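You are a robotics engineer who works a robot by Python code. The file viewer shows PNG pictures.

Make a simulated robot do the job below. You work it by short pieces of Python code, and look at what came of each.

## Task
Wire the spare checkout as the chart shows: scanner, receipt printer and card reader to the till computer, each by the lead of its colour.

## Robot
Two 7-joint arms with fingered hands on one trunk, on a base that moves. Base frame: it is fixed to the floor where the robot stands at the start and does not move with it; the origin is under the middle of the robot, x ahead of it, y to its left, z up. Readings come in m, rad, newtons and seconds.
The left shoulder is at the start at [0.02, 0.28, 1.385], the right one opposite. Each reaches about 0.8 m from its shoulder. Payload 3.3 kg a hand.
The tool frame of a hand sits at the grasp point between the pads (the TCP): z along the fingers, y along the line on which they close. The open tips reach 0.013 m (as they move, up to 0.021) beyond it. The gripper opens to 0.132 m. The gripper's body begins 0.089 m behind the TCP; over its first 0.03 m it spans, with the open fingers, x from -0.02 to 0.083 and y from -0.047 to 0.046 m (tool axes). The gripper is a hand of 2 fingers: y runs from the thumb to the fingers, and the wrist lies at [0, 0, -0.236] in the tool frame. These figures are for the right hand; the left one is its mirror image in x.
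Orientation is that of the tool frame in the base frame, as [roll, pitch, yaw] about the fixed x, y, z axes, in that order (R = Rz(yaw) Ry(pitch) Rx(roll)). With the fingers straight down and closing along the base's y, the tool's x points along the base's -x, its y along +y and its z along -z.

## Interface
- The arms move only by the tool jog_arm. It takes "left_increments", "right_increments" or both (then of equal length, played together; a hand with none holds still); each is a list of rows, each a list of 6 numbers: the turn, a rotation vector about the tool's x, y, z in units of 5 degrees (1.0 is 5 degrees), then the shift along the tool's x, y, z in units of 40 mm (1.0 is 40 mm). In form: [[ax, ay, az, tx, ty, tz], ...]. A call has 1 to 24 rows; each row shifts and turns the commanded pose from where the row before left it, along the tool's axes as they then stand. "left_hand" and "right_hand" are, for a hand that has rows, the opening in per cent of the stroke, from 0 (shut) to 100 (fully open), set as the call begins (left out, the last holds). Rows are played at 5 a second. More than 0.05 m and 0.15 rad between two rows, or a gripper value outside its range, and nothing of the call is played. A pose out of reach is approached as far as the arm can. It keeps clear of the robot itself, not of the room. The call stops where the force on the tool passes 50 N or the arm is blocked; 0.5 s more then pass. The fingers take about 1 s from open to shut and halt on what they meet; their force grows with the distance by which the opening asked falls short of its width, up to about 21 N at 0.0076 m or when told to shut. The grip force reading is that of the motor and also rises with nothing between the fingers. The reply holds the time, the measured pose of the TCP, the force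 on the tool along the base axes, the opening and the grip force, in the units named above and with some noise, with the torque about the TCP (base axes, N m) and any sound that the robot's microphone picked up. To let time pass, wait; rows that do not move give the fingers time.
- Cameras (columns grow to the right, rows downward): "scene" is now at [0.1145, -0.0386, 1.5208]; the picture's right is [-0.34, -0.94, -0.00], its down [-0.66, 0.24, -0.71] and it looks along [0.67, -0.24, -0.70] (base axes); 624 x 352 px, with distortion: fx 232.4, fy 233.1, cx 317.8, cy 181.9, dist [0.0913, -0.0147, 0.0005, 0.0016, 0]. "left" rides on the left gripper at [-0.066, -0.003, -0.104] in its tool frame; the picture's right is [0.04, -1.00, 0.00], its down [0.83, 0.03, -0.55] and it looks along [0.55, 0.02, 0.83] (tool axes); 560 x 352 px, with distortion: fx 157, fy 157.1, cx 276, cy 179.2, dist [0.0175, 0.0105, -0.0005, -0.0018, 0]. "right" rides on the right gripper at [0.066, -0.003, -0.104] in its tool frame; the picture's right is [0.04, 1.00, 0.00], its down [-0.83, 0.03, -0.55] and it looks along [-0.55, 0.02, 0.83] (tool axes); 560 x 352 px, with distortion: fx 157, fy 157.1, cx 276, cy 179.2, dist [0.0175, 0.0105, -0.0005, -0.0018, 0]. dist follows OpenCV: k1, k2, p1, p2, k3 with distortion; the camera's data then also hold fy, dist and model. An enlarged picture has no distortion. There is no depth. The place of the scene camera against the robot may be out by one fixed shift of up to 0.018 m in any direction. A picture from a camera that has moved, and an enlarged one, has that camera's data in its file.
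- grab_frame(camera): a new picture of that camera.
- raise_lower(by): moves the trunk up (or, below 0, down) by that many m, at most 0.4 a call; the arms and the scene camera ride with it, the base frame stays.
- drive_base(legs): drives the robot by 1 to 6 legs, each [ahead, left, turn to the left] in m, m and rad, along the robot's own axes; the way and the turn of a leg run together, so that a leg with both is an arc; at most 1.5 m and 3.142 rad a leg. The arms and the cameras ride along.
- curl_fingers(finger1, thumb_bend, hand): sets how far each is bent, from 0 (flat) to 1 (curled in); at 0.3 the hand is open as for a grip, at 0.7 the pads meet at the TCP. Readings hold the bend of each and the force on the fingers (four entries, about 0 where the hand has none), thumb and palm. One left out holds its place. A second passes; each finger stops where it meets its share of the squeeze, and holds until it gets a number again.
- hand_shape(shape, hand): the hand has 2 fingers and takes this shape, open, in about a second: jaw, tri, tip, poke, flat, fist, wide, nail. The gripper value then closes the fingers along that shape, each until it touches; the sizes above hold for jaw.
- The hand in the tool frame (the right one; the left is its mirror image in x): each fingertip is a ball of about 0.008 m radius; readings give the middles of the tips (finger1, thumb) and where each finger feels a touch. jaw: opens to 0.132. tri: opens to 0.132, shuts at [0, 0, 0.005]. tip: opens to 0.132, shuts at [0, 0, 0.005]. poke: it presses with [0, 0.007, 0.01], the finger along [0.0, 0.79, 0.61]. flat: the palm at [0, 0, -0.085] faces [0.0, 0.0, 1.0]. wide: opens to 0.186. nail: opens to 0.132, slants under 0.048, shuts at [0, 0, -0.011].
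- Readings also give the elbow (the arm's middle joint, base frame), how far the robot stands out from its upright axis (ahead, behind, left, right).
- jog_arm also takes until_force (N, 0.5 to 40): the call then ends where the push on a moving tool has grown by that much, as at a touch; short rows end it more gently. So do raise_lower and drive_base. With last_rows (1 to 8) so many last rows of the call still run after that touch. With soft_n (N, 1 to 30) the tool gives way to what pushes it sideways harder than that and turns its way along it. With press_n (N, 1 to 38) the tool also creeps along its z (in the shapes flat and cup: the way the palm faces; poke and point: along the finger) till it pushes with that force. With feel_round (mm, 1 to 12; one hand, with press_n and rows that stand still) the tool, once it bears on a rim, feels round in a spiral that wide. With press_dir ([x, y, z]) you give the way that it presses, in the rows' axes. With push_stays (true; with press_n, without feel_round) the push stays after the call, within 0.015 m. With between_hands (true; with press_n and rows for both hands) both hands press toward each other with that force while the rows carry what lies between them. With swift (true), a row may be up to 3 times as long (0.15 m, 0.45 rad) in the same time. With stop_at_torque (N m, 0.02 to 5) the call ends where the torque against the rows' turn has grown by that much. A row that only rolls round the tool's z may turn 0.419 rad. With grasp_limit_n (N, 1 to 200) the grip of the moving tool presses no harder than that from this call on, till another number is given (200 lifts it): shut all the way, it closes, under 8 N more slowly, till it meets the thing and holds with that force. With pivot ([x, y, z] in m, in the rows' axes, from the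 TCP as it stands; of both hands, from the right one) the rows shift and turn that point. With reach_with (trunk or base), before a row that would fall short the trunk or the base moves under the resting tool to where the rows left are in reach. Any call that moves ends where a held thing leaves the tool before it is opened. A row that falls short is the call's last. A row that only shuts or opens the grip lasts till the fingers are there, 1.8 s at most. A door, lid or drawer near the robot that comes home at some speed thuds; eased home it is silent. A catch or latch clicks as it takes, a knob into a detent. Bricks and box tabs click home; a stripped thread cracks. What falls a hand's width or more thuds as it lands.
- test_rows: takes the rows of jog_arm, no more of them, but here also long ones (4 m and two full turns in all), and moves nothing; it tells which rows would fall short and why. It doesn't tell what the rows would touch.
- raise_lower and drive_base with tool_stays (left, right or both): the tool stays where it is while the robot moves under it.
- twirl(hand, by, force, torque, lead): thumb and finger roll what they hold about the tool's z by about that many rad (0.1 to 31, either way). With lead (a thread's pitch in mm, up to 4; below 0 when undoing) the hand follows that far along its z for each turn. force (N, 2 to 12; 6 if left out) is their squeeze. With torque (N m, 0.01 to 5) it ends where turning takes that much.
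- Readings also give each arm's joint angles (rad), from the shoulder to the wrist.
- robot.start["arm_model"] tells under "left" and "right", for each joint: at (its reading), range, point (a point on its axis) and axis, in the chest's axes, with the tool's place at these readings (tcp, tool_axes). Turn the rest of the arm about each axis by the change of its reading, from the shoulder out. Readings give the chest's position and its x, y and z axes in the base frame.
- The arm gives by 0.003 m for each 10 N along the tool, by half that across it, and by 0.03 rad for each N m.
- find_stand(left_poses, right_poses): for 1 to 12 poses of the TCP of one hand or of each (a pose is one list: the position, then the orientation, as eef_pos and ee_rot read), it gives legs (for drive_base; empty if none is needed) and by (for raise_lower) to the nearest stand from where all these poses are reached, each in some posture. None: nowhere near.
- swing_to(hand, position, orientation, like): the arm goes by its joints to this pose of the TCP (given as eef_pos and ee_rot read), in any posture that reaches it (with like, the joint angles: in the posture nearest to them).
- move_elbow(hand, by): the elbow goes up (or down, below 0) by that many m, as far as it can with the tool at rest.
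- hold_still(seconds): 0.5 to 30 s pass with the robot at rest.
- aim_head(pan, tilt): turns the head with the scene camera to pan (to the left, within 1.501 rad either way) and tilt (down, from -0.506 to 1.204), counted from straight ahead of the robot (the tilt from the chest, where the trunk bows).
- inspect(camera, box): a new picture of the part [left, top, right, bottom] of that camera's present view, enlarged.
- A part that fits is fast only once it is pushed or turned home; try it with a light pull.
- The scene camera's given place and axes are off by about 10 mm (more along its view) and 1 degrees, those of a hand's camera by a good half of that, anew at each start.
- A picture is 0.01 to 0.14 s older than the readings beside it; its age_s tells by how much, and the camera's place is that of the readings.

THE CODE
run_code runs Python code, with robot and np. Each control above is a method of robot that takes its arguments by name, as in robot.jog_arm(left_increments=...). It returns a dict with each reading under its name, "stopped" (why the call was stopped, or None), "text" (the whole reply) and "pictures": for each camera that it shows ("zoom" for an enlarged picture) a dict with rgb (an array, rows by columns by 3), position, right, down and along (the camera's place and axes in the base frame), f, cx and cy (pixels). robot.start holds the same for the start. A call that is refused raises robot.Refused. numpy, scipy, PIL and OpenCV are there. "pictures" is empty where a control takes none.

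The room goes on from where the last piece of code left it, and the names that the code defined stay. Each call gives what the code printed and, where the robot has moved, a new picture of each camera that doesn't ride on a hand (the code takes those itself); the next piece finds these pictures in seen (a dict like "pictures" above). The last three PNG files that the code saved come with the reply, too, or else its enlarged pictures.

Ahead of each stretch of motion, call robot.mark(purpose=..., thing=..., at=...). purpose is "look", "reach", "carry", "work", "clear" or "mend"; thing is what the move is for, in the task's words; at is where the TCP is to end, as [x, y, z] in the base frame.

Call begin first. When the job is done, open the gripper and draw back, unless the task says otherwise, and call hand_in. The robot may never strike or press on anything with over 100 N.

Request:
begin()

```text
The code runs in /workdir/runs/start0.
t: 0.0
left_eef_pos: [0.3476, -0.0143, 1.1885]
left_ee_rot: [3.141, -0.001, 3.141]
left_contact_force: [0.4, 0.5, 0.2]
left_wrist_torque: [0.0, -0.02, -0.01]
left_width: 0.1318
left_gripper_force: 0.0
left_shape: jaw
left_bend: [0.3, 0.3]
left_finger forces: [0.1, 0.0, 0.0, 0.0, 0.1, 0.0]
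left_fingertips: [[0.0001, 0.0724, 0.0047], [0.0, -0.0751, 0.0045]]
left_joint angles: [2.08, -0.239, -1.805, 1.37, -1.316, 0.552, -1.518]
left_elbow: [0.2644, 0.1856, 1.5147]
right_eef_pos: [0.2551, -0.2357, 1.2578]
right_ee_rot: [3.141, 0.001, 3.14]
right_contact_force: [0.6, 0.0, -0.4]
right_wrist_torque: [0.0, 0.01, 0.02]
right_width: 0.1321
right_gripper_force: 0.1
right_shape: jaw
right_bend: [0.3, 0.3]
right_finger forces: [0.0, 0.1, 0.0, 0.0, 0.1, 0.1]
right_fingertips: [[-0.0001, 0.0737, 0.0046], [-0.0003, -0.0742, 0.0051]]
right_joint angles: [2.374, 0.679, -1.674, 2.382, -1.377, 0.716, 1.744]
right_elbow: [0.1933, -0.4369, 1.5577]
trunk travel left (down, up): [-0.666, 0.095]
robot x, y, heading: [-0.0004, 0.0005, -0.002]
stands out: [0.438, 0.28, 0.341, 0.505]
chest position: [0.0053, -0.0013, 1.3849]
chest axes: [[1.0, 0.0, -0.0046], [0.0, 1.0, 0.0015], [0.0046, -0.0015, 1.0]]
head pan, tilt: [-0.351, 0.771]
at 0 s; pictures: scene
```

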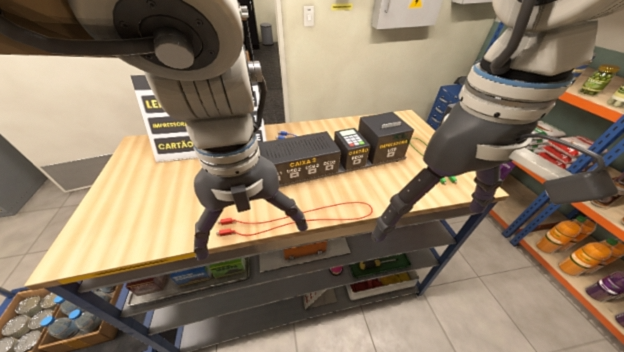

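```python
from PIL import Image
import json
def save(p,name,scale=1):
    im=Image.fromarray(np.asarray(p['rgb']).astype('uint8'))
    if scale!=1: im=im.resize((int(im.width*scale),int(im.height*scale)),Image.LANCZOS)
    im.save(name)
print(robot.start.keys())
print({k:v for k,v in robot.start['pictures']['scene'].items() if k!='rgb'})
print(robot.start['arm_model'])
L0=robot.grab_frame(camera='left'); R0=robot.grab_frame(camera='right')
print(L0['text'])
print({k:v for k,v in L0['pictures']['left'].items() if k!='rgb'})
save(L0['pictures']['left'],'l0.png',2); save(R0['pictures']['right'],'r0.png',2)
z=robot.inspect(camera='scene',box=[230,90,470,250])
print({k:v for k,v in z['pictures']['zoom'].items() if k!='rgb'}, z['pictures']['zoom']['rgb'].shape)
save(z['pictures']['zoom'],'z0.png')
```

```text
dict_keys(['stopped', 'text', 't', 'left_eef_pos', 'left_ee_rot', 'left_contact_force', 'left_wrist_torque', 'left_width', 'left_gripper_force', 'left_shape', 'left_bend', 'left_finger forces', 'left_fingertips', 'left_joint angles', 'left_elbow', 'right_eef_pos', 'right_ee_rot', 'right_contact_force', 'right_wrist_torque', 'right_width', 'right_gripper_force', 'right_shape', 'right_bend', 'right_finger forces', 'right_fingertips', 'right_joint angles', 'right_elbow', 'trunk travel left (down, up)', 'robot x, y, heading', 'stands out', 'chest position', 'chest axes', 'head pan, tilt', 'pictures', 'arm_model'])
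{'position': array([ 0.1145, -0.0386,  1.5208]), 'right': array([-3.430e-01, -9.393e-01, -3.000e-04]), 'down': array([-0.6576,  0.2404, -0.7139]), 'along': array([ 0.6707, -0.2447, -0.7002]), 'f': 232.4, 'cx': 317.8, 'cy': 181.9, 'fy': 233.1, 'dist': array([ 0.0913, -0.0147,  0.0005,  0.0016,  0.    ]), 'model': 'radial', 'age_s': 0.031}
{'left': {'at': [2.08113, -0.23876, -1.80415, 1.37078, -1.31633, 0.5524, -1.51896], 'range': [[-1.15192, 2.96706], [-0.40143, 2.56563], [-2.56563, 2.56563], [0.03491, 2.51327], [-1.46608, 1.46608], [-2.00713, 2.00713], [-3.00197, 3.00197]], 'point': [[0.0156, 0.2163, 0.0006], [0.0156, 0.2824, 0.0005], [0.0895, 0.2618, 0.0422], [0.2595, 0.1869, 0.1308], [0.3, -0.0071, 0.1038], [0.3374, -0.0092, 0.0438], [0.3378, -0.0093, -0.0112]], 'axis': [[0.0, -1.0, 0.0015], [-0.4912, 0.0013, 0.871], [-0.8463, 0.2358, -0.4777], [0.5256, 0.2234, -0.8209], [-0.8467, 0.0431, -0.5303], [0.0519, 0.9986, -0.0017], [-0.0066, 0.0021, 1.0]], 'slides': [False, False, False, False, False, False, False], 'tcp': [0.339, -0.0097, -0.1925], 'tool_axes': [[-1.0, 0.0, -0.0066], [0.0001, 1.0, -0.0021], [0.0066, -0.0021, -1.0]]}, 'right': {'at': [2.37365, 0.67981, -1.67325, 2.3822, -1.37672, 0.71628, 1.74341], 'range': [[-1.15192, 2.96706], [-0.40143, 2.56563], [-2.56563, 2.56563], [0.03491, 2.51327], [-1.46608, 1.46608], [-2.00713, 2.00713], [-3.00197, 3.00197]], 'point': [[0.0156, -0.212, 0.0013], [0.0156, -0.2781, 0.0014], [0.0626, -0.3329, 0.0505], [0.1867, -0.439, 0.1758], [0.1994, -0.2396, 0.1655], [0.2455, -0.2317, 0.1125], [0.246, -0.2318, 0.0575]], 'axis': [[0.0, -1.0, 0.0015], [0.7216, -0.0011, -0.6923], [0.5384, -0.6278, 0.5622], [-0.6733, 0.0807, 0.735], [0.7382, 0.1293, 0.6621], [-0.1706, 0.9853, -0.0022], [0.0076, -0.0009, -1.0]], 'slides': [False, False, False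, False, False, False, False], 'tcp': [0.2473, -0.2319, -0.1239], 'tool_axes': [[-1.0, 0.0011, -0.0076], [0.0011, 1.0, -0.0009], [0.0076, -0.0009, -1.0]]}}
taken
{'position': array([ 0.4136, -0.0172,  1.2918]), 'right': array([-0.0396, -0.9993, -0.0011]), 'down': array([-0.8332,  0.0324,  0.5521]), 'along': array([-0.5516,  0.0228, -0.8338]), 'f': 157.0, 'cx': 276.0, 'cy': 179.2, 'fy': 157.1, 'dist': array([ 0.0175,  0.0105, -0.0005, -0.0018,  0.    ]), 'model': 'radial', 'age_s': 0.03}
{'position': array([ 0.1145, -0.0386,  1.5208]), 'right': array([-3.430e-01, -9.393e-01, -3.000e-04]), 'down': array([-0.6576,  0.2404, -0.7139]), 'along': array([ 0.6707, -0.2447, -0.7002]), 'f': 516.8, 'cx': 245.3, 'cy': 200.7, 'age_s': 0.031} (350, 624, 3)
at 0 s; pictures: l0.png, r0.png, z0.png
```

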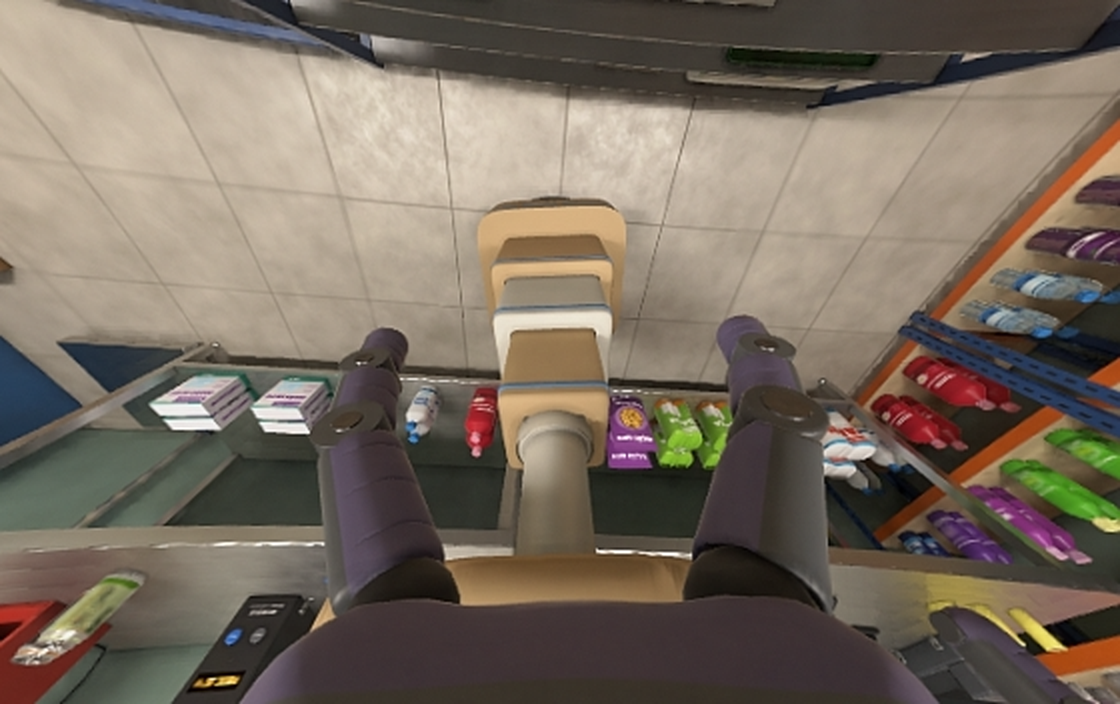

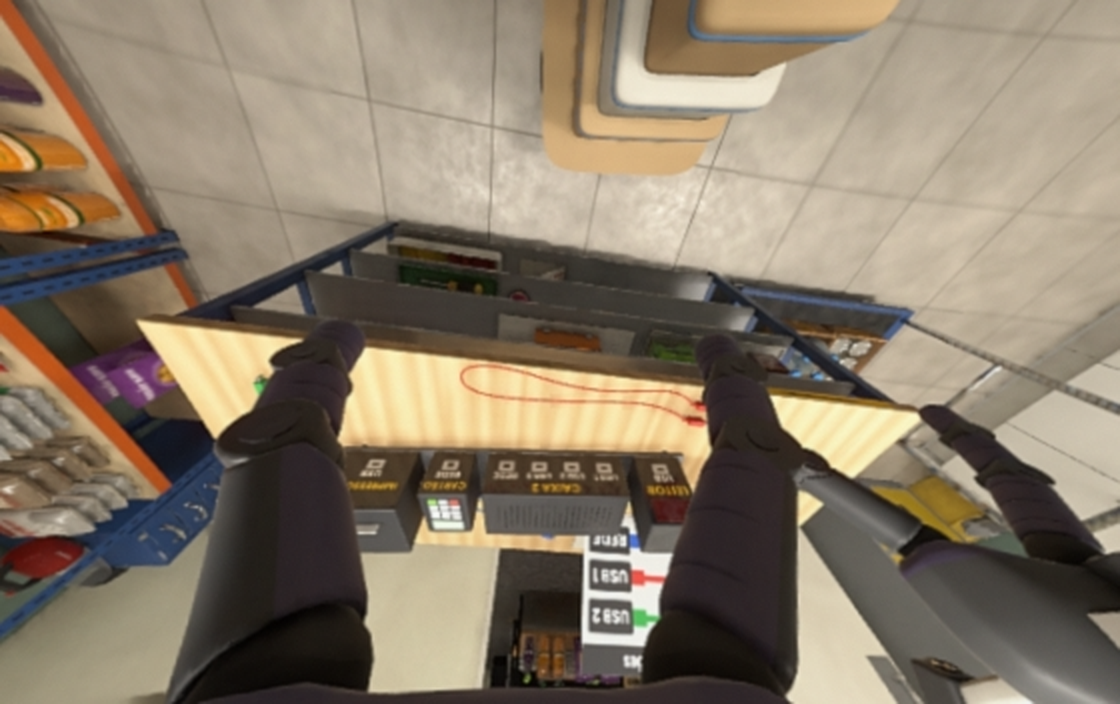

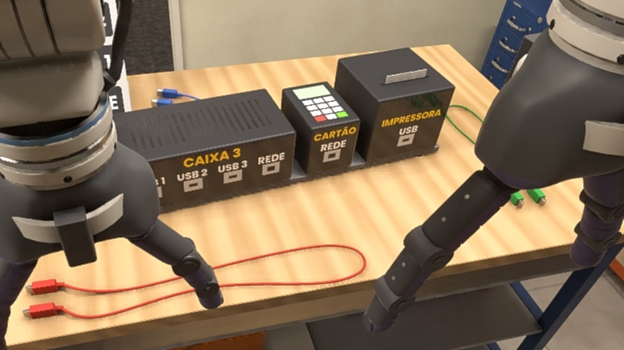

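```python
z=robot.inspect(camera='scene',box=[120,60,290,170]); save(z['pictures']['zoom'],'z0.png',1.5)
z=robot.inspect(camera='right',box=[270,230,380,345]); 
p=z['pictures']['zoom']; Image.fromarray(p['rgb'][::-1,::-1]).resize((1120,704),Image.LANCZOS).save('z1.png')
z=robot.inspect(camera='right',box=[160,175,370,290]); 
p=z['pictures']['zoom']; Image.fromarray(p['rgb'][::-1,::-1]).resize((1120,704),Image.LANCZOS).save('z2.png')
```

```text
at 0 s; pictures: z0.png, z1.png, z2.png
```

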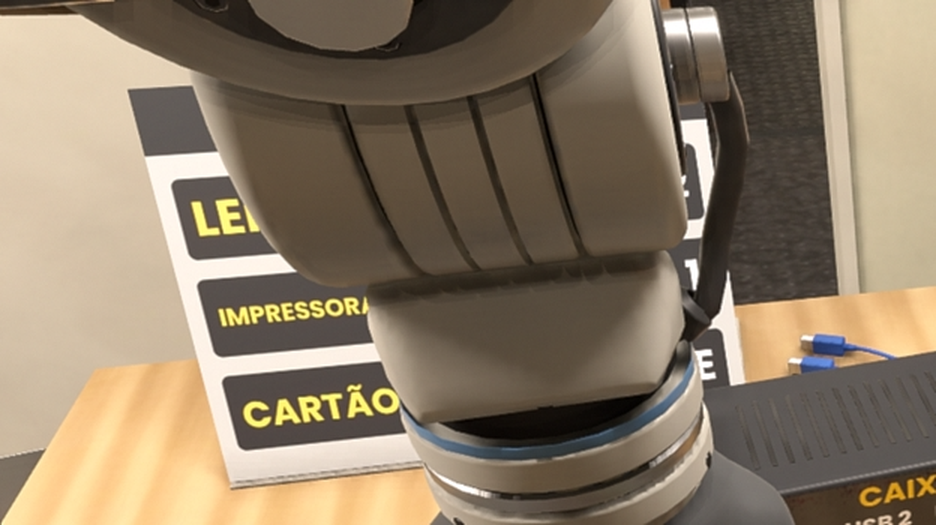

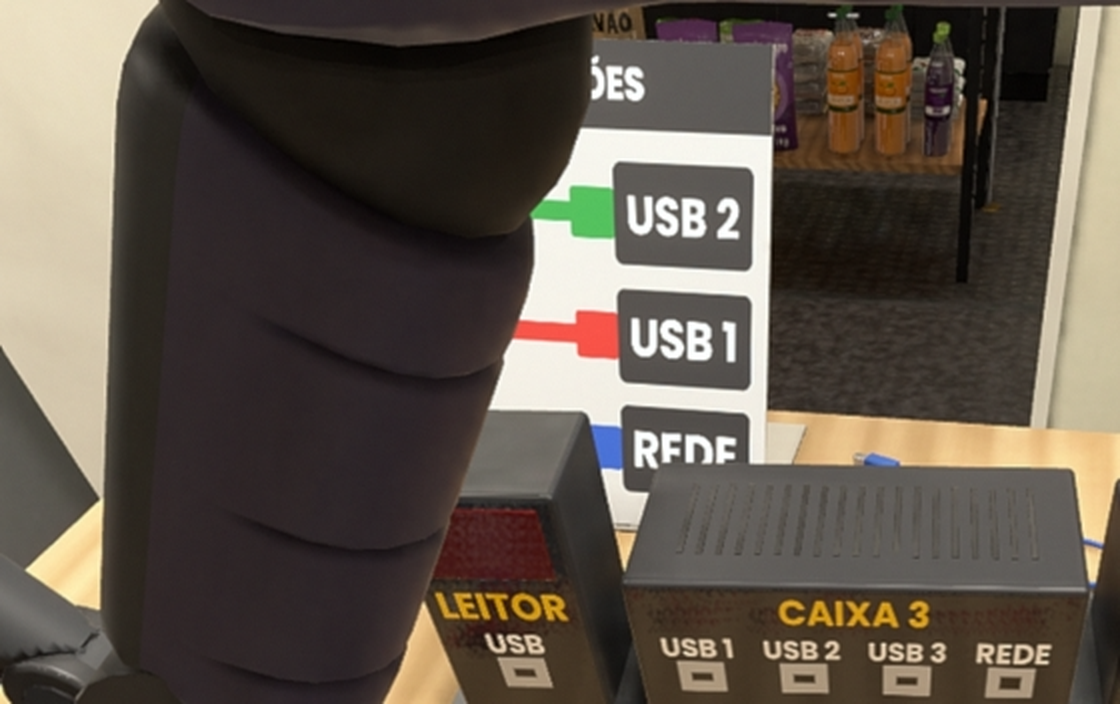

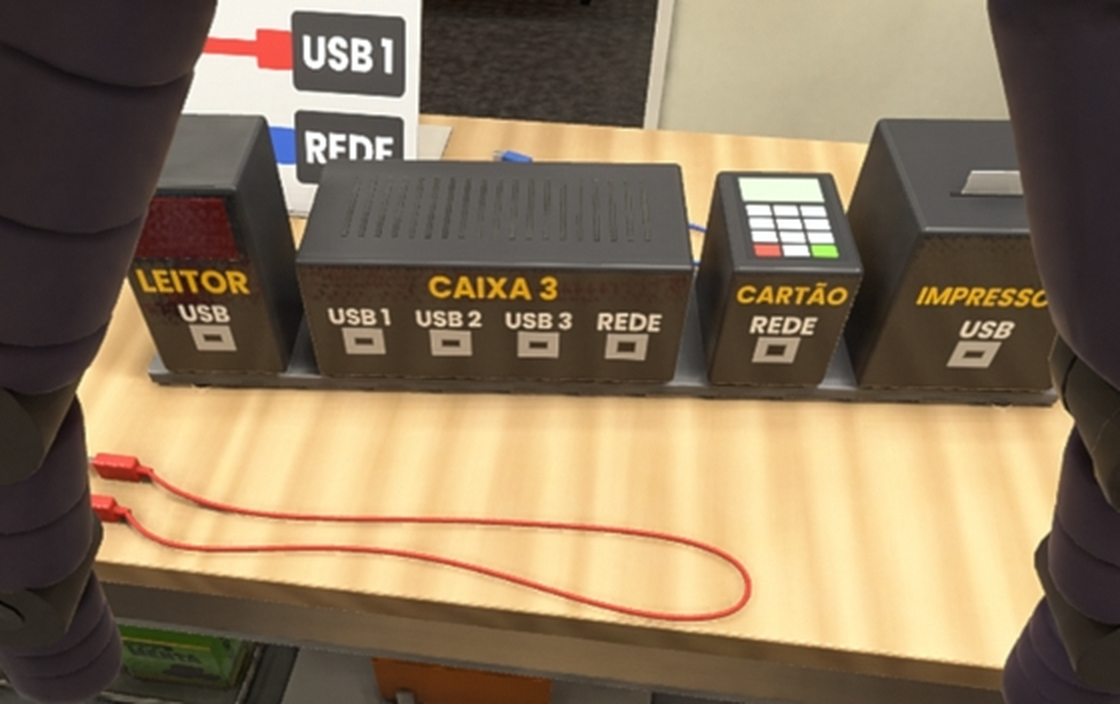

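```python
import cv2
from scipy.spatial.transform import Rotation as Rot
np.set_printoptions(precision=4,suppress=True,linewidth=160)
def ray(p,u,v):
    f=p['f']; fy=p.get('fy',f)
    if 'dist' in p and p['dist'] is not None:
        K=np.array([[f,0,p['cx']],[0,fy,p['cy']],[0,0,1.]])
        x,y=cv2.undistortPointsIter(np.array([[[u,v]]],float),K,np.array(p['dist'],float),None,None,(3,50,1e-9))[0,0]
    else: x,y=(u-p['cx'])/f,(v-p['cy'])/fy
    d=x*np.array(p['right'])+y*np.array(p['down'])+np.array(p['along'])
    return np.array(p['position'],float),d/np.linalg.norm(d)
def proj(p,X):
    X=np.atleast_2d(X)-np.array(p['position'])
    c=np.stack([X@p['right'],X@p['down'],X@p['along']],1)
    f=p['f']; fy=p.get('fy',f)
    K=np.array([[f,0,p['cx']],[0,fy,p['cy']],[0,0,1.]])
    d=np.array(p['dist'],float) if 'dist' in p else np.zeros(5)
    return cv2.projectPoints(c,np.zeros(3),np.zeros(3),K,d)[0][:,0]
def tri(rays):
    A=np.zeros((3,3));b=np.zeros(3)
    for o,d in rays:
        M=np.eye(3)-np.outer(d,d);A+=M;b+=M@o
    X=np.linalg.solve(A,b)
    return X,[np.linalg.norm(np.cross(X-o,d)) for o,d in rays]
def onz(p,u,v,z):
    o,d=ray(p,u,v); return o+d*(z-o[2])/d[2]
def onplane(p,u,v,P,n):
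    o,d=ray(p,u,v); return o+d*((np.array(P)-o)@n)/(d@n)
def zoom(cam,box):
    return robot.inspect(camera=cam,box=[int(b) for b in box])['pictures']['zoom']
from PIL import ImageDraw
def grid(p,name,scale=2,step=50,pts=None):
    im=Image.fromarray(np.asarray(p['rgb']).astype('uint8')); w,h=im.size
    im=im.resize((int(w*scale),int(h*scale)),Image.LANCZOS); d=ImageDraw.Draw(im)
    for x in range(0,w,step):
        d.line([((x+.5)*scale,0),((x+.5)*scale,8)],fill=(255,0,255)); d.text(((x+.5)*scale+2,8),str(x),fill=(255,0,255))
    for y in range(0,h,step):
        d.line([(0,(y+.5)*scale),(8,(y+.5)*scale)],fill=(255,0,255)); d.text((10,(y+.5)*scale-4),str(y),fill=(255,0,255))
    if pts is not None:
        for u,v in proj(p,pts):
            u=(u+.5)*scale;v=(v+.5)*scale
            d.line([(u-4,v),(u+4,v)],fill=(0,255,255)); d.line([(u,v-4),(u,v+4)],fill=(0,255,255))
    im.save(name)
zs=zoom('scene',[265,105,425,195]); grid(zs,'z0.png')
zr=zoom('right',[165,205,350,290]); grid(zr,'z1.png')
zg=zoom('scene',[390,110,530,200]); grid(zg,'z2.png')
```

```text
at 0 s; pictures: z0.png, z1.png, z2.png
```

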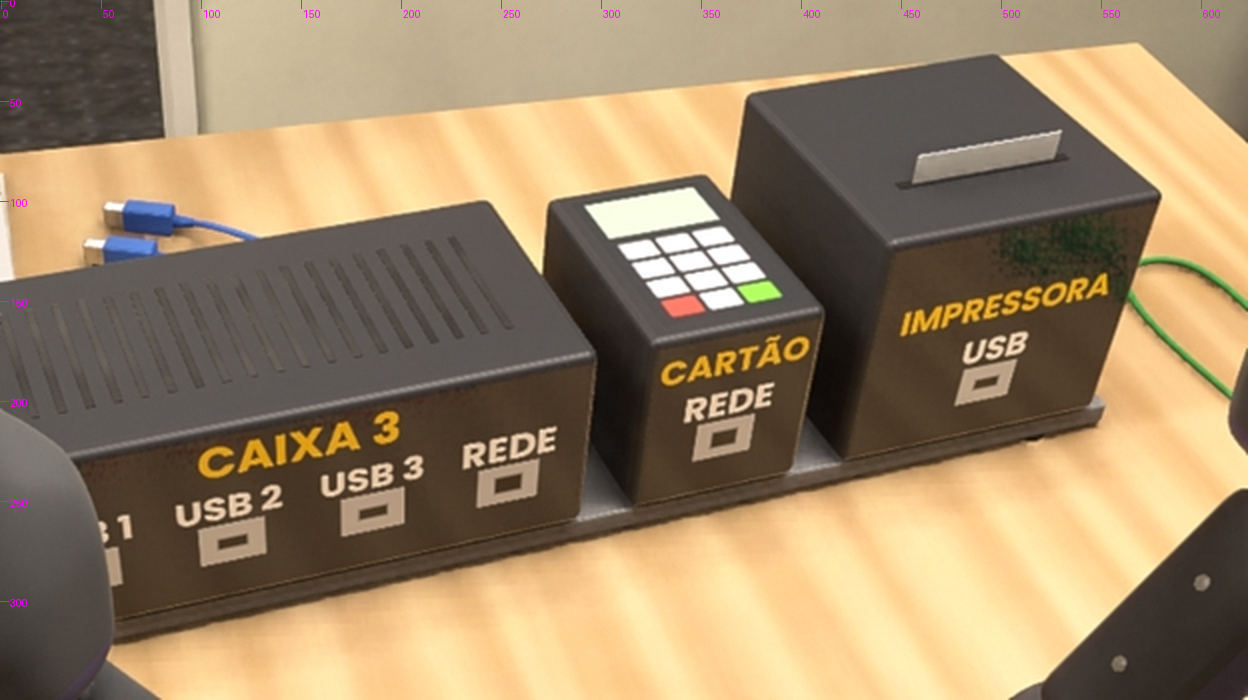

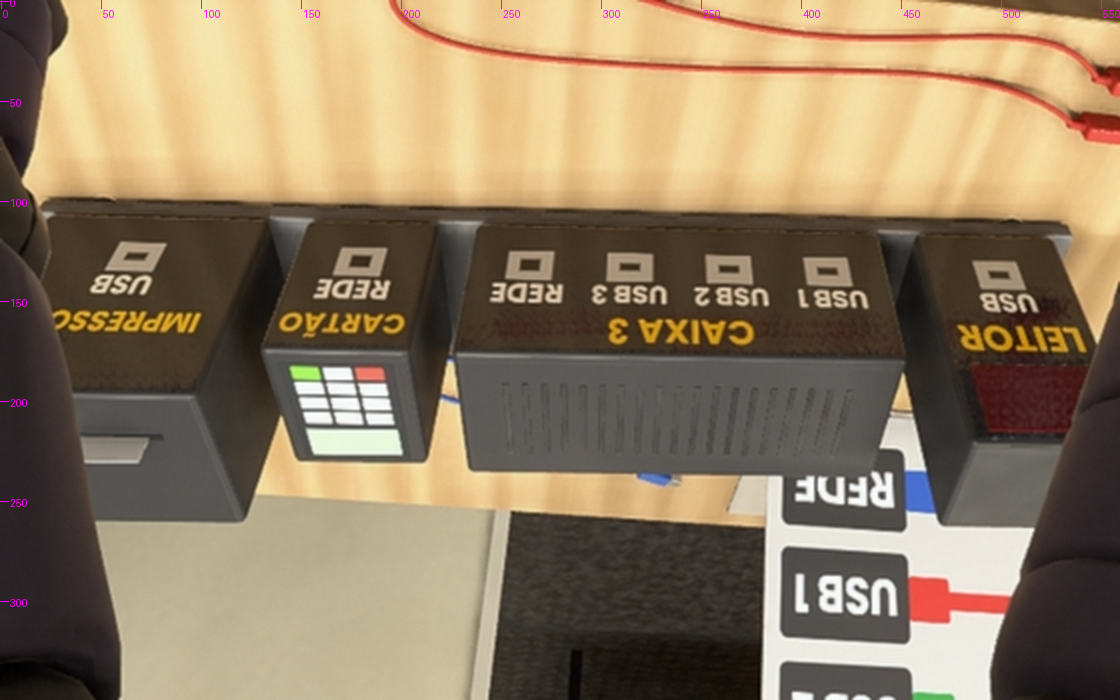

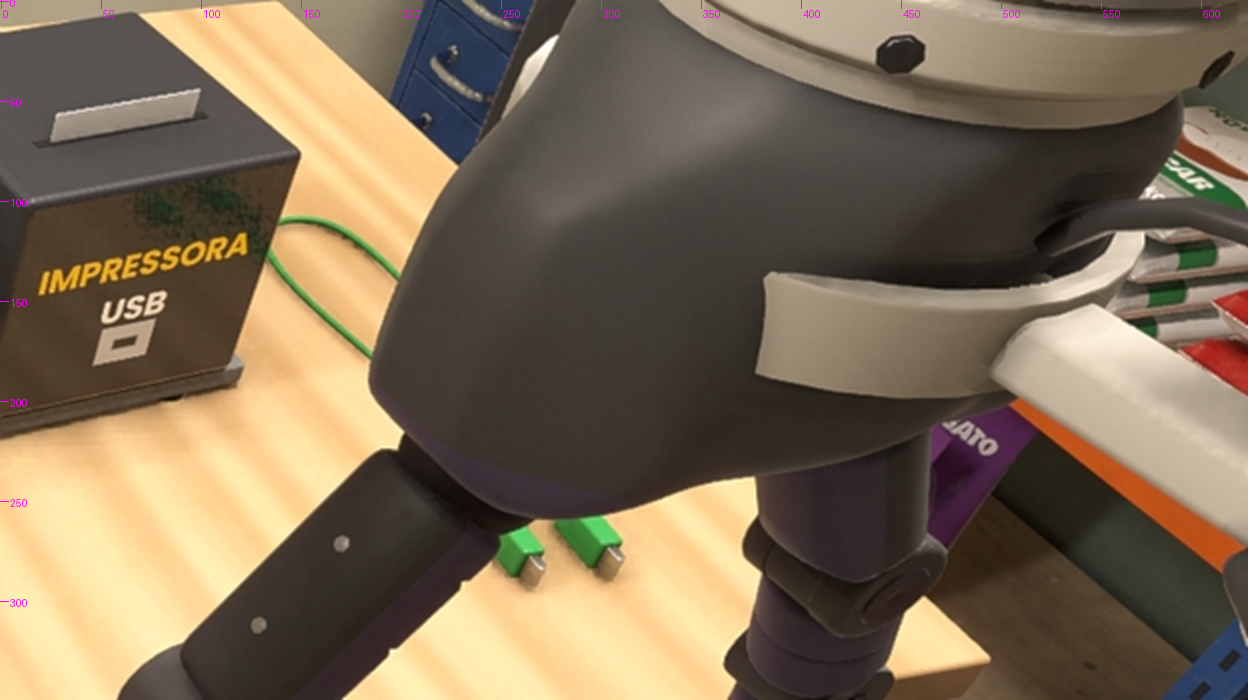

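```python
def T2(a,b): 
    return tri([ray(zs,a[0]/2-.5,a[1]/2-.5),ray(zr,b[0]/2-.5,b[1]/2-.5)])
pairs={'usb2':((233,542),(729,269)),'usb3':((372,512),(630,267)),'rede':((508,484),(530,264)),'card':((724,438),(360,262)),'prn':((985,383),(137,257)),
'pcTFR':((595,352),(455,353)),'pcTBR':((487,201),(470,470)),'cardTFL':((652,343),(441,351)),'cardTFR':((823,306),(264,349)),'prnTFL':((890,245),(193,394)),'prnTBL':((748,95),(243,521)),'pcBFR':((580,517),(478,226)),'plateR':((1102,424),(46,199))}
for k,(a,b) in pairs.items():
    X,e=T2(a,b); print(k,X,np.round(e,4))
zs2=zoom('scene',[200,185,390,250]); grid(zs2,'z0.png')
zr2=zoom('right',[220,165,370,230]); grid(zr2,'z1.png')
```

```text
usb2 [ 0.7425 -0.1749  0.9353] [0.0011 0.0011]
usb3 [ 0.7374 -0.2428  0.9388] [0.0018 0.0018]
rede [ 0.7287 -0.3094  0.9443] [0.0023 0.0023]
card [ 0.7115 -0.4156  0.9578] [0.0037 0.0037]
prn [ 0.6817 -0.5383  0.9807] [0.0043 0.0043]
pcTFR [ 0.721  -0.3461  1.0172] [0.0009 0.0009]
pcTBR [ 0.8583 -0.3477  1.0152] [0.0009 0.0009]
cardTFL [ 0.6676 -0.3445  1.055 ] [0.0032 0.0032]
cardTFR [ 0.705  -0.4531  1.0274] [0.0011 0.0011]
prnTFL [ 0.7004 -0.4799  1.0578] [0.0017 0.0017]
prnTBL [ 0.8429 -0.4821  1.0573] [0.0014 0.0014]
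pcBFR [ 0.7258 -0.3482  0.915 ] [0.0034 0.0034]
plateR [ 0.6599 -0.5979  0.9562] [0.0051 0.0051]
at 0 s; pictures: z0.png, z1.png
```

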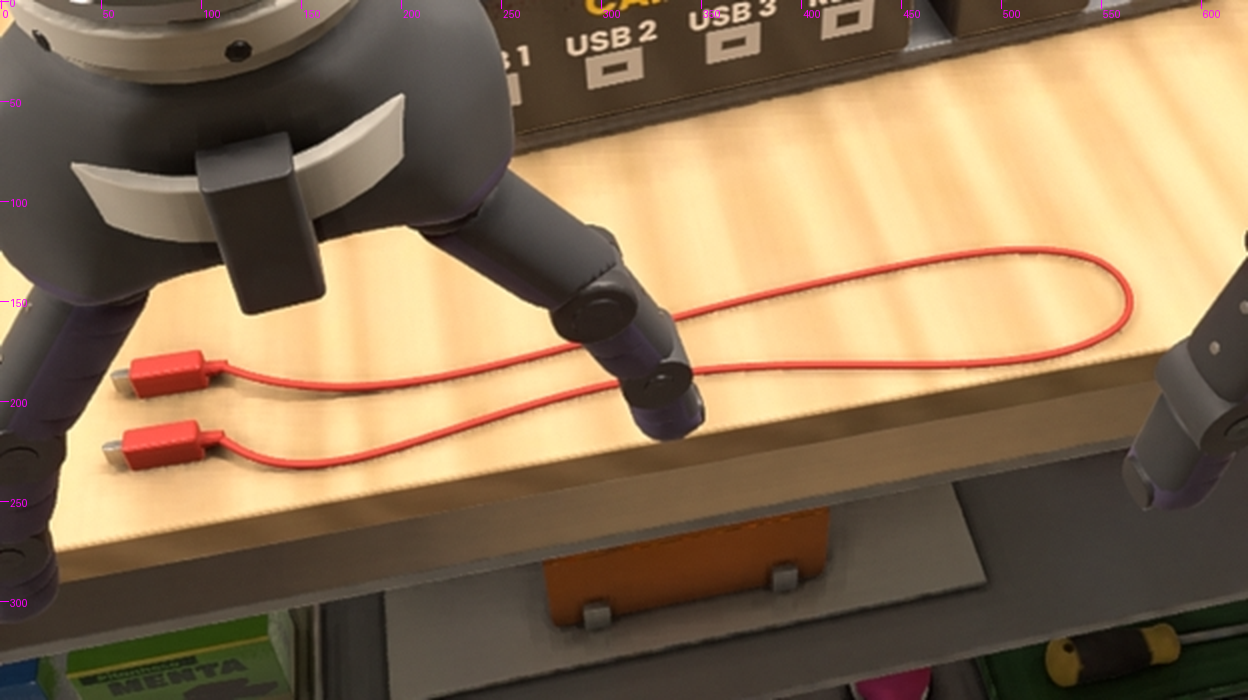

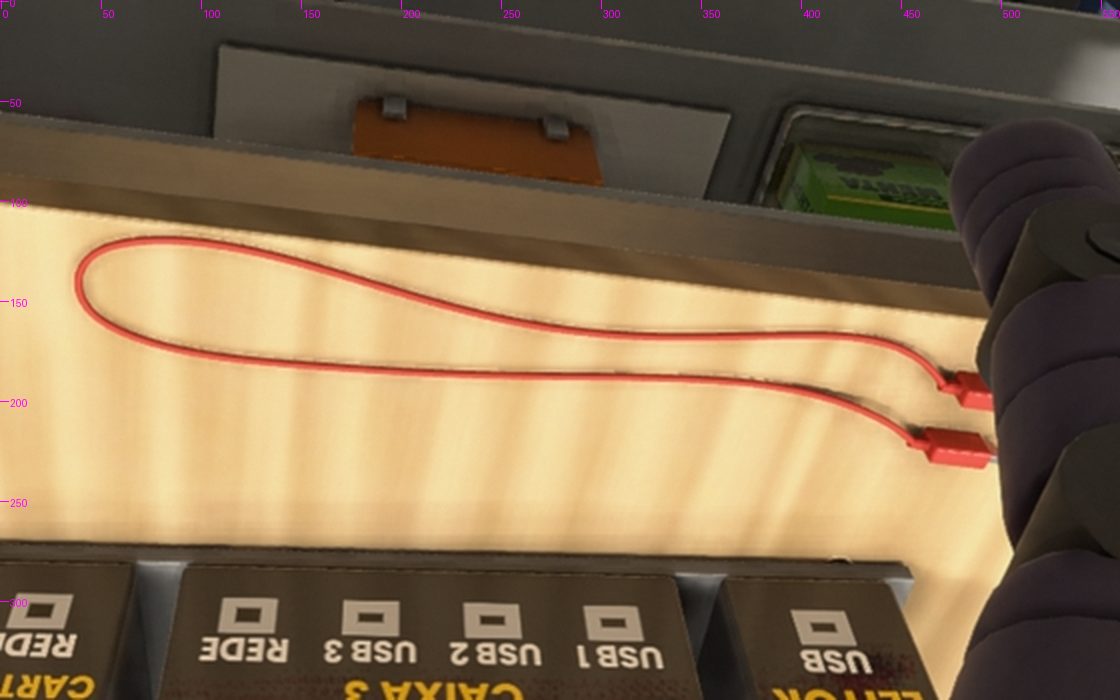

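```python
from scipy.optimize import least_squares
def adj(p,c):
    q=dict(p); A=np.stack([p['right'],p['down'],p['along']],1)
    U,_,Vt=np.linalg.svd(A); A=U@Vt
    A2=A@Rot.from_rotvec(c[3:6]).as_matrix()
    q['position']=np.array(p['position'])+A@np.array(c[:3]); q['right'],q['down'],q['along']=A2.T
    return q
def px(a): return np.array(a)/2-.5
obs=[]  # (pic, camid, name, uv)
for k,(a,b) in pairs.items():
    if k in('cardTFL',): continue
    obs+= [(zs,0,k,px(a)),(zr,1,k,px(b))]
obs+=[(zr,1,'usb1',px((827,272))),(zr,1,'scan',px((998,275))),(zr,1,'pcTFL',px((905,360))),(zr,1,'pcTBL',px((878,474))),(zr,1,'pcBFL',px((880,234))),
 (zs,0,'cardTFL',px((652,343))),(zr,1,'cardTFL',px((410,352))),(zs,0,'prnTFR',px((1160,195))),(zs,0,'prnTBR',px((997,54))),(zs,0,'prnBFL',px((845,459))),(zr,1,'prnBFL',px((270,220))),(zs,0,'prnBFR',px((1092,400))),
 (zs2,0,'red1',px((226,366))),(zr2,1,'red1',px((908,442))),(zs2,0,'red2',px((222,436))),(zr2,1,'red2',px((940,384))),(zs2,0,'loop',px((1130,297))),(zr2,1,'loop',px((79,281))),
 (zs,0,'blueA',px((175,219))),(zr,1,'blueA',px((637,474)))]
names=sorted(set(o[2] for o in obs))
def model(x):
    psi,x0,y0,zs_,zpc,zb,zcard,zprn,dep,depp,ys1,dy,yscan,ycard,yprn,ypl,ypr,ycl,ycr,yql,yqr=x[:21]
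    Rz=Rot.from_euler('z',psi).as_matrix(); P={}
    def W(a,b,z): return Rz@np.array([a,b,0])+np.array([x0,0,z])
    for i,k in enumerate(['usb1','usb2','usb3','rede']): P[k]=W(0,ys1-i*dy,zs_)
    P['scan']=W(0,yscan,zs_);P['card']=W(0,ycard,zs_);P['prn']=W(0,yprn,zs_)
    P['pcTFL']=W(0,ypl,zpc);P['pcTFR']=W(0,ypr,zpc);P['pcTBL']=W(dep,ypl,zpc);P['pcTBR']=W(dep,ypr,zpc);P['pcBFR']=W(0,ypr,zb);P['pcBFL']=W(0,ypl,zb)
    P['cardTFL']=W(0,ycl,zcard);P['cardTFR']=W(0,ycr,zcard)
    P['prnTFL']=W(0,yql,zprn);P['prnTFR']=W(0,yqr,zprn);P['prnTBL']=W(depp,yql,zprn);P['prnTBR']=W(depp,yqr,zprn);P['prnBFL']=W(0,yql,zb);P['prnBFR']=W(0,yqr,zb)
    for i,k in enumerate(['plateR','red1','red2','loop','blueA']): P[k]=x[21+3*i:24+3*i]
    return P
x0=np.r_[0,.73,0,.94,1.01,.91,1.03,1.05,.13,.14,-.11,.067,0,-.42,-.55,-.08,-.35,-.38,-.45,-.48,-.6, .7,-.6,.9, .6,0,.89,.56,0,.89,.55,-.35,.88,1.05,-.2,.89, np.zeros(12)]
def res(x):
    P=model(x); r=[]
    for p,c,k,uv in obs:
        w=0.3 if k in('loop','blueA','plateR') else 1
        r+=list(w*(proj(adj(p,x[36+6*c:42+6*c]),P[k])[0]-uv)/1.0)
    r+=list(x[36:39]/0.012)+list(x[39:42]/0.012)+list(x[42:45]/0.004)+list(x[45:48]/0.007)+[x[2]]
    r+=[(P['red1'][2]-P['red2'][2])/.001,(P['red1'][2]-P['blueA'][2])/.002,(P['red1'][2]-P['loop'][2]-.007)/.002]
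    return np.array(r)
s=least_squares(res,x0); P=model(s.x); print(s.cost, s.x[:21]); print(s.x[36:42],s.x[42:48])
for k in names: print(k,P[k])
cS=s.x[36:42].copy(); cR=s.x[42:48].copy()
zt=P['loop'][2]-.002
S0=adj(robot.start['pictures']['scene'],cS)
for k,uv in dict(FL=(25,286),BL=(127,136),BR=(411,110),FR=(508,193)).items(): print(k,onz(S0,*uv,zt))
for k,uv in dict(g1=(530,572),g2=(610,562),gl=(300,218)).items(): print(k,onz(adj(zg,cS),*px(uv),zt+.007))
for k,uv in dict(b1=(108,212),b2=(88,250)).items(): print(k,onz(adj(zs,cS),*px(uv),zt+.007))
for k,uv in dict(r1=(113,380),r2=(104,452)).items(): print(k,onz(adj(zs2,cS),*px(uv),zt+.007))
grid(S0,'s0.png',2)
```

```text
17.389950510192328 [-0.0054  0.7696  0.      0.9149  0.9856  0.8812  0.9858  1.0164  0.1449  0.1573 -0.1014  0.0716  0.0238 -0.437  -0.5937 -0.057  -0.3578 -0.3874 -0.4816
 -0.5139 -0.6714]
[-0.0077  0.0067  0.0061  0.0124  0.0004 -0.0182] [-0.0008  0.0003 -0.001   0.0026  0.0027  0.0065]
blueA [ 1.1343 -0.2317  0.8695]
card [ 0.7672 -0.437   0.9149]
cardTFL [ 0.7675 -0.3874  0.9858]
cardTFR [ 0.767  -0.4816  0.9858]
loop [ 0.5624 -0.4018  0.8626]
pcBFL [ 0.7693 -0.057   0.8812]
pcBFR [ 0.7676 -0.3578  0.8812]
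pcTBL [ 0.9141 -0.0578  0.9856]
pcTBR [ 0.9125 -0.3586  0.9856]
pcTFL [ 0.7693 -0.057   0.9856]
pcTFR [ 0.7676 -0.3578  0.9856]
plateR [ 0.7655 -0.684   0.8639]
prn [ 0.7664 -0.5937  0.9149]
prnBFL [ 0.7668 -0.5139  0.8812]
prnBFR [ 0.7659 -0.6714  0.8812]
prnTBL [ 0.9241 -0.5147  1.0164]
prnTBR [ 0.9232 -0.6723  1.0164]
prnTFL [ 0.7668 -0.5139  1.0164]
prnTFR [ 0.7659 -0.6714  1.0164]
red1 [0.6625 0.0633 0.8695]
red2 [0.6189 0.0692 0.8695]
rede [ 0.7679 -0.316   0.9149]
scan [0.7697 0.0238 0.9149]
usb1 [ 0.769  -0.1014  0.9149]
usb2 [ 0.7686 -0.1729  0.9149]
usb3 [ 0.7682 -0.2445  0.9149]
FL [0.6338 0.571  0.8606]
BL [1.3379 0.4856 0.8606]
BR [ 1.1555 -0.9828  0.8606]
FR [ 0.4744 -0.9171  0.8606]
g1 [ 0.5828 -0.7292  0.8676]
g2 [ 0.5757 -0.7734  0.8676]
gl [ 0.8938 -0.8146  0.8676]
b1 [ 1.1566 -0.1916  0.8676]
b2 [ 1.1167 -0.17    0.8676]
r1 [0.6732 0.1184 0.8676]
r2 [0.6298 0.1244 0.8676]
at 0 s; pictures: s0.png
```

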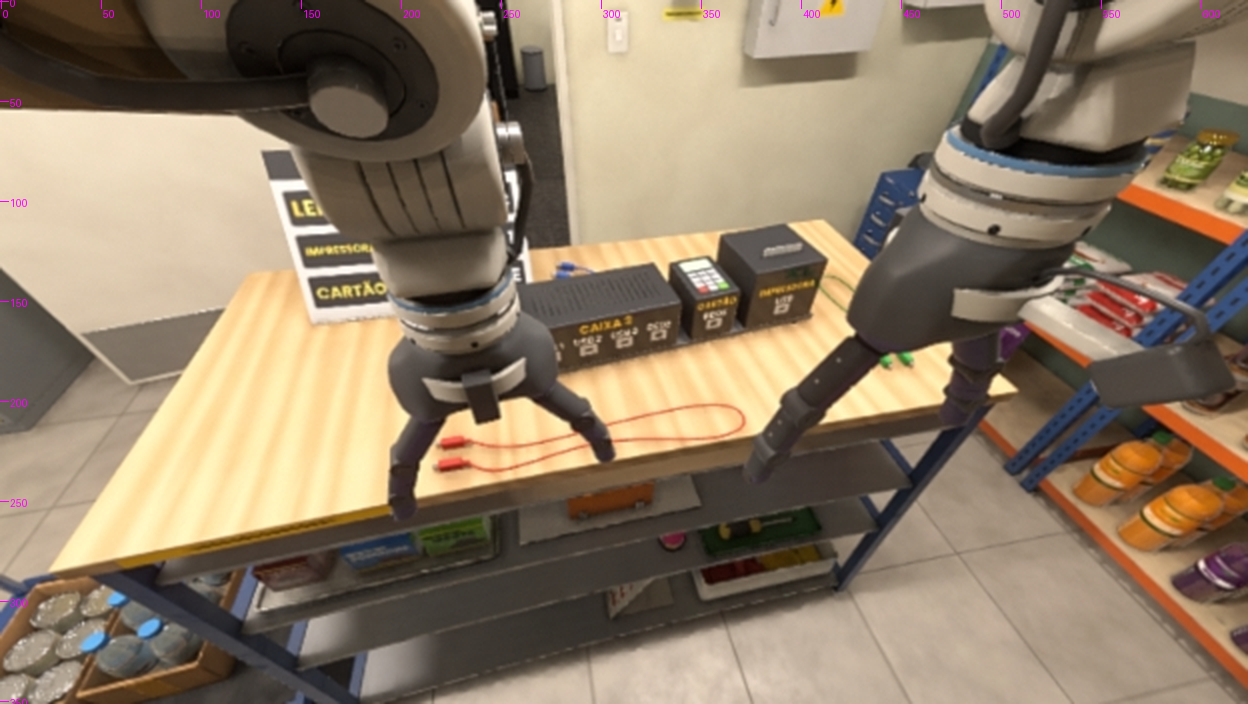

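```python
pl=L0['pictures']['left']; pr=adj(R0['pictures']['right'],cR)
def topview(pics,z,xr,yr,res_=0.005):
    xs=np.arange(xr[1],xr[0],-res_); ys=np.arange(yr[1],yr[0],-res_)
    X,Y=np.meshgrid(xs,ys,indexing='ij'); Pw=np.stack([X.ravel(),Y.ravel(),np.full(X.size,z)],1)
    outs=[]
    for p in pics:
        D=Pw-p['position']; c=np.stack([D@p['right'],D@p['down'],D@p['along']],1)
        zz=np.maximum(c[:,2],1e-3); a=c[:,0]/zz;b=c[:,1]/zz; r2=a*a+b*b
        k=p.get('dist',np.zeros(5)); g=1+k[0]*r2+k[1]*r2*r2
        u=p['f']*(a*g+2*k[2]*a*b+k[3]*(r2+2*a*a))+p['cx']; v=p.get('fy',p['f'])*(b*g+k[2]*(r2+2*b*b)+2*k[3]*a*b)+p['cy']
        bad=(c[:,2]<0.01)|(r2>(2.6 if p['f']>200 and 'dist' in p else 6)); u[bad]=-10
        im=cv2.remap(np.asarray(p['rgb']).astype('uint8'),u.reshape(X.shape).astype('f4'),v.reshape(X.shape).astype('f4'),cv2.INTER_CUBIC)
        outs.append(im)
    return outs,xs,ys
def drawtop(im,xs,ys,step=0.5):
    im=Image.fromarray(im); d=ImageDraw.Draw(im); r=xs[0]-xs[1]
    for x in np.arange(np.ceil(xs[-1]/step)*step,xs[0],step):
        v=(xs[0]-x)/r; d.line([(0,v),(im.width,v)],fill=(255,0,255)); d.text((2,v),'x%.2f'%x,fill=(255,0,255))
    for y in np.arange(np.ceil(ys[-1]/step)*step,ys[0],step):
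        u=(ys[0]-y)/r; d.line([(u,0),(u,im.height)],fill=(255,0,255)); d.text((u+2,2),'y%.2f'%y,fill=(255,0,255))
    return im
o,xs,ys=topview([S0,pr,pl],0,(-1.2,3.0),(-2,2.5),0.005)
for i,n in enumerate(['a','b','c']): drawtop(o[i],xs,ys).save(f't{n}.png')
def pose(pos,heading,tilt,hand):
    # heading: where the plug points; tilt: fingers lean forward from straight down
    f=np.array([np.cos(heading),np.sin(heading),0]); up=np.array([0,0,1.])
    z=f*np.sin(tilt)-up*np.cos(tilt); x=-f*np.cos(tilt)-up*np.sin(tilt)
    if hand=='left': x=-x
    return np.array(pos,float),np.stack([x,np.cross(z,x),z],1)
def p6(P): return [float(a) for a in list(P[0])+list(Rot.from_matrix(P[1]).as_euler('xyz'))]
print(robot.find_stand(right_poses=[p6(pose([1.12,-.2,.87],np.pi/2,.4,'right'))])['text'])
print(robot.find_stand(right_poses=[p6(pose([1.12,-.2,.87],0,.9,'right'))])['text'])
```

```text
legs: None
by: None
legs: [[0.225, -0.075, 0.0], [0.0, 0.0, 1.047]]
by: -0.4
at 0 s; pictures: scene, ta.png, tb.png, tc.png
```

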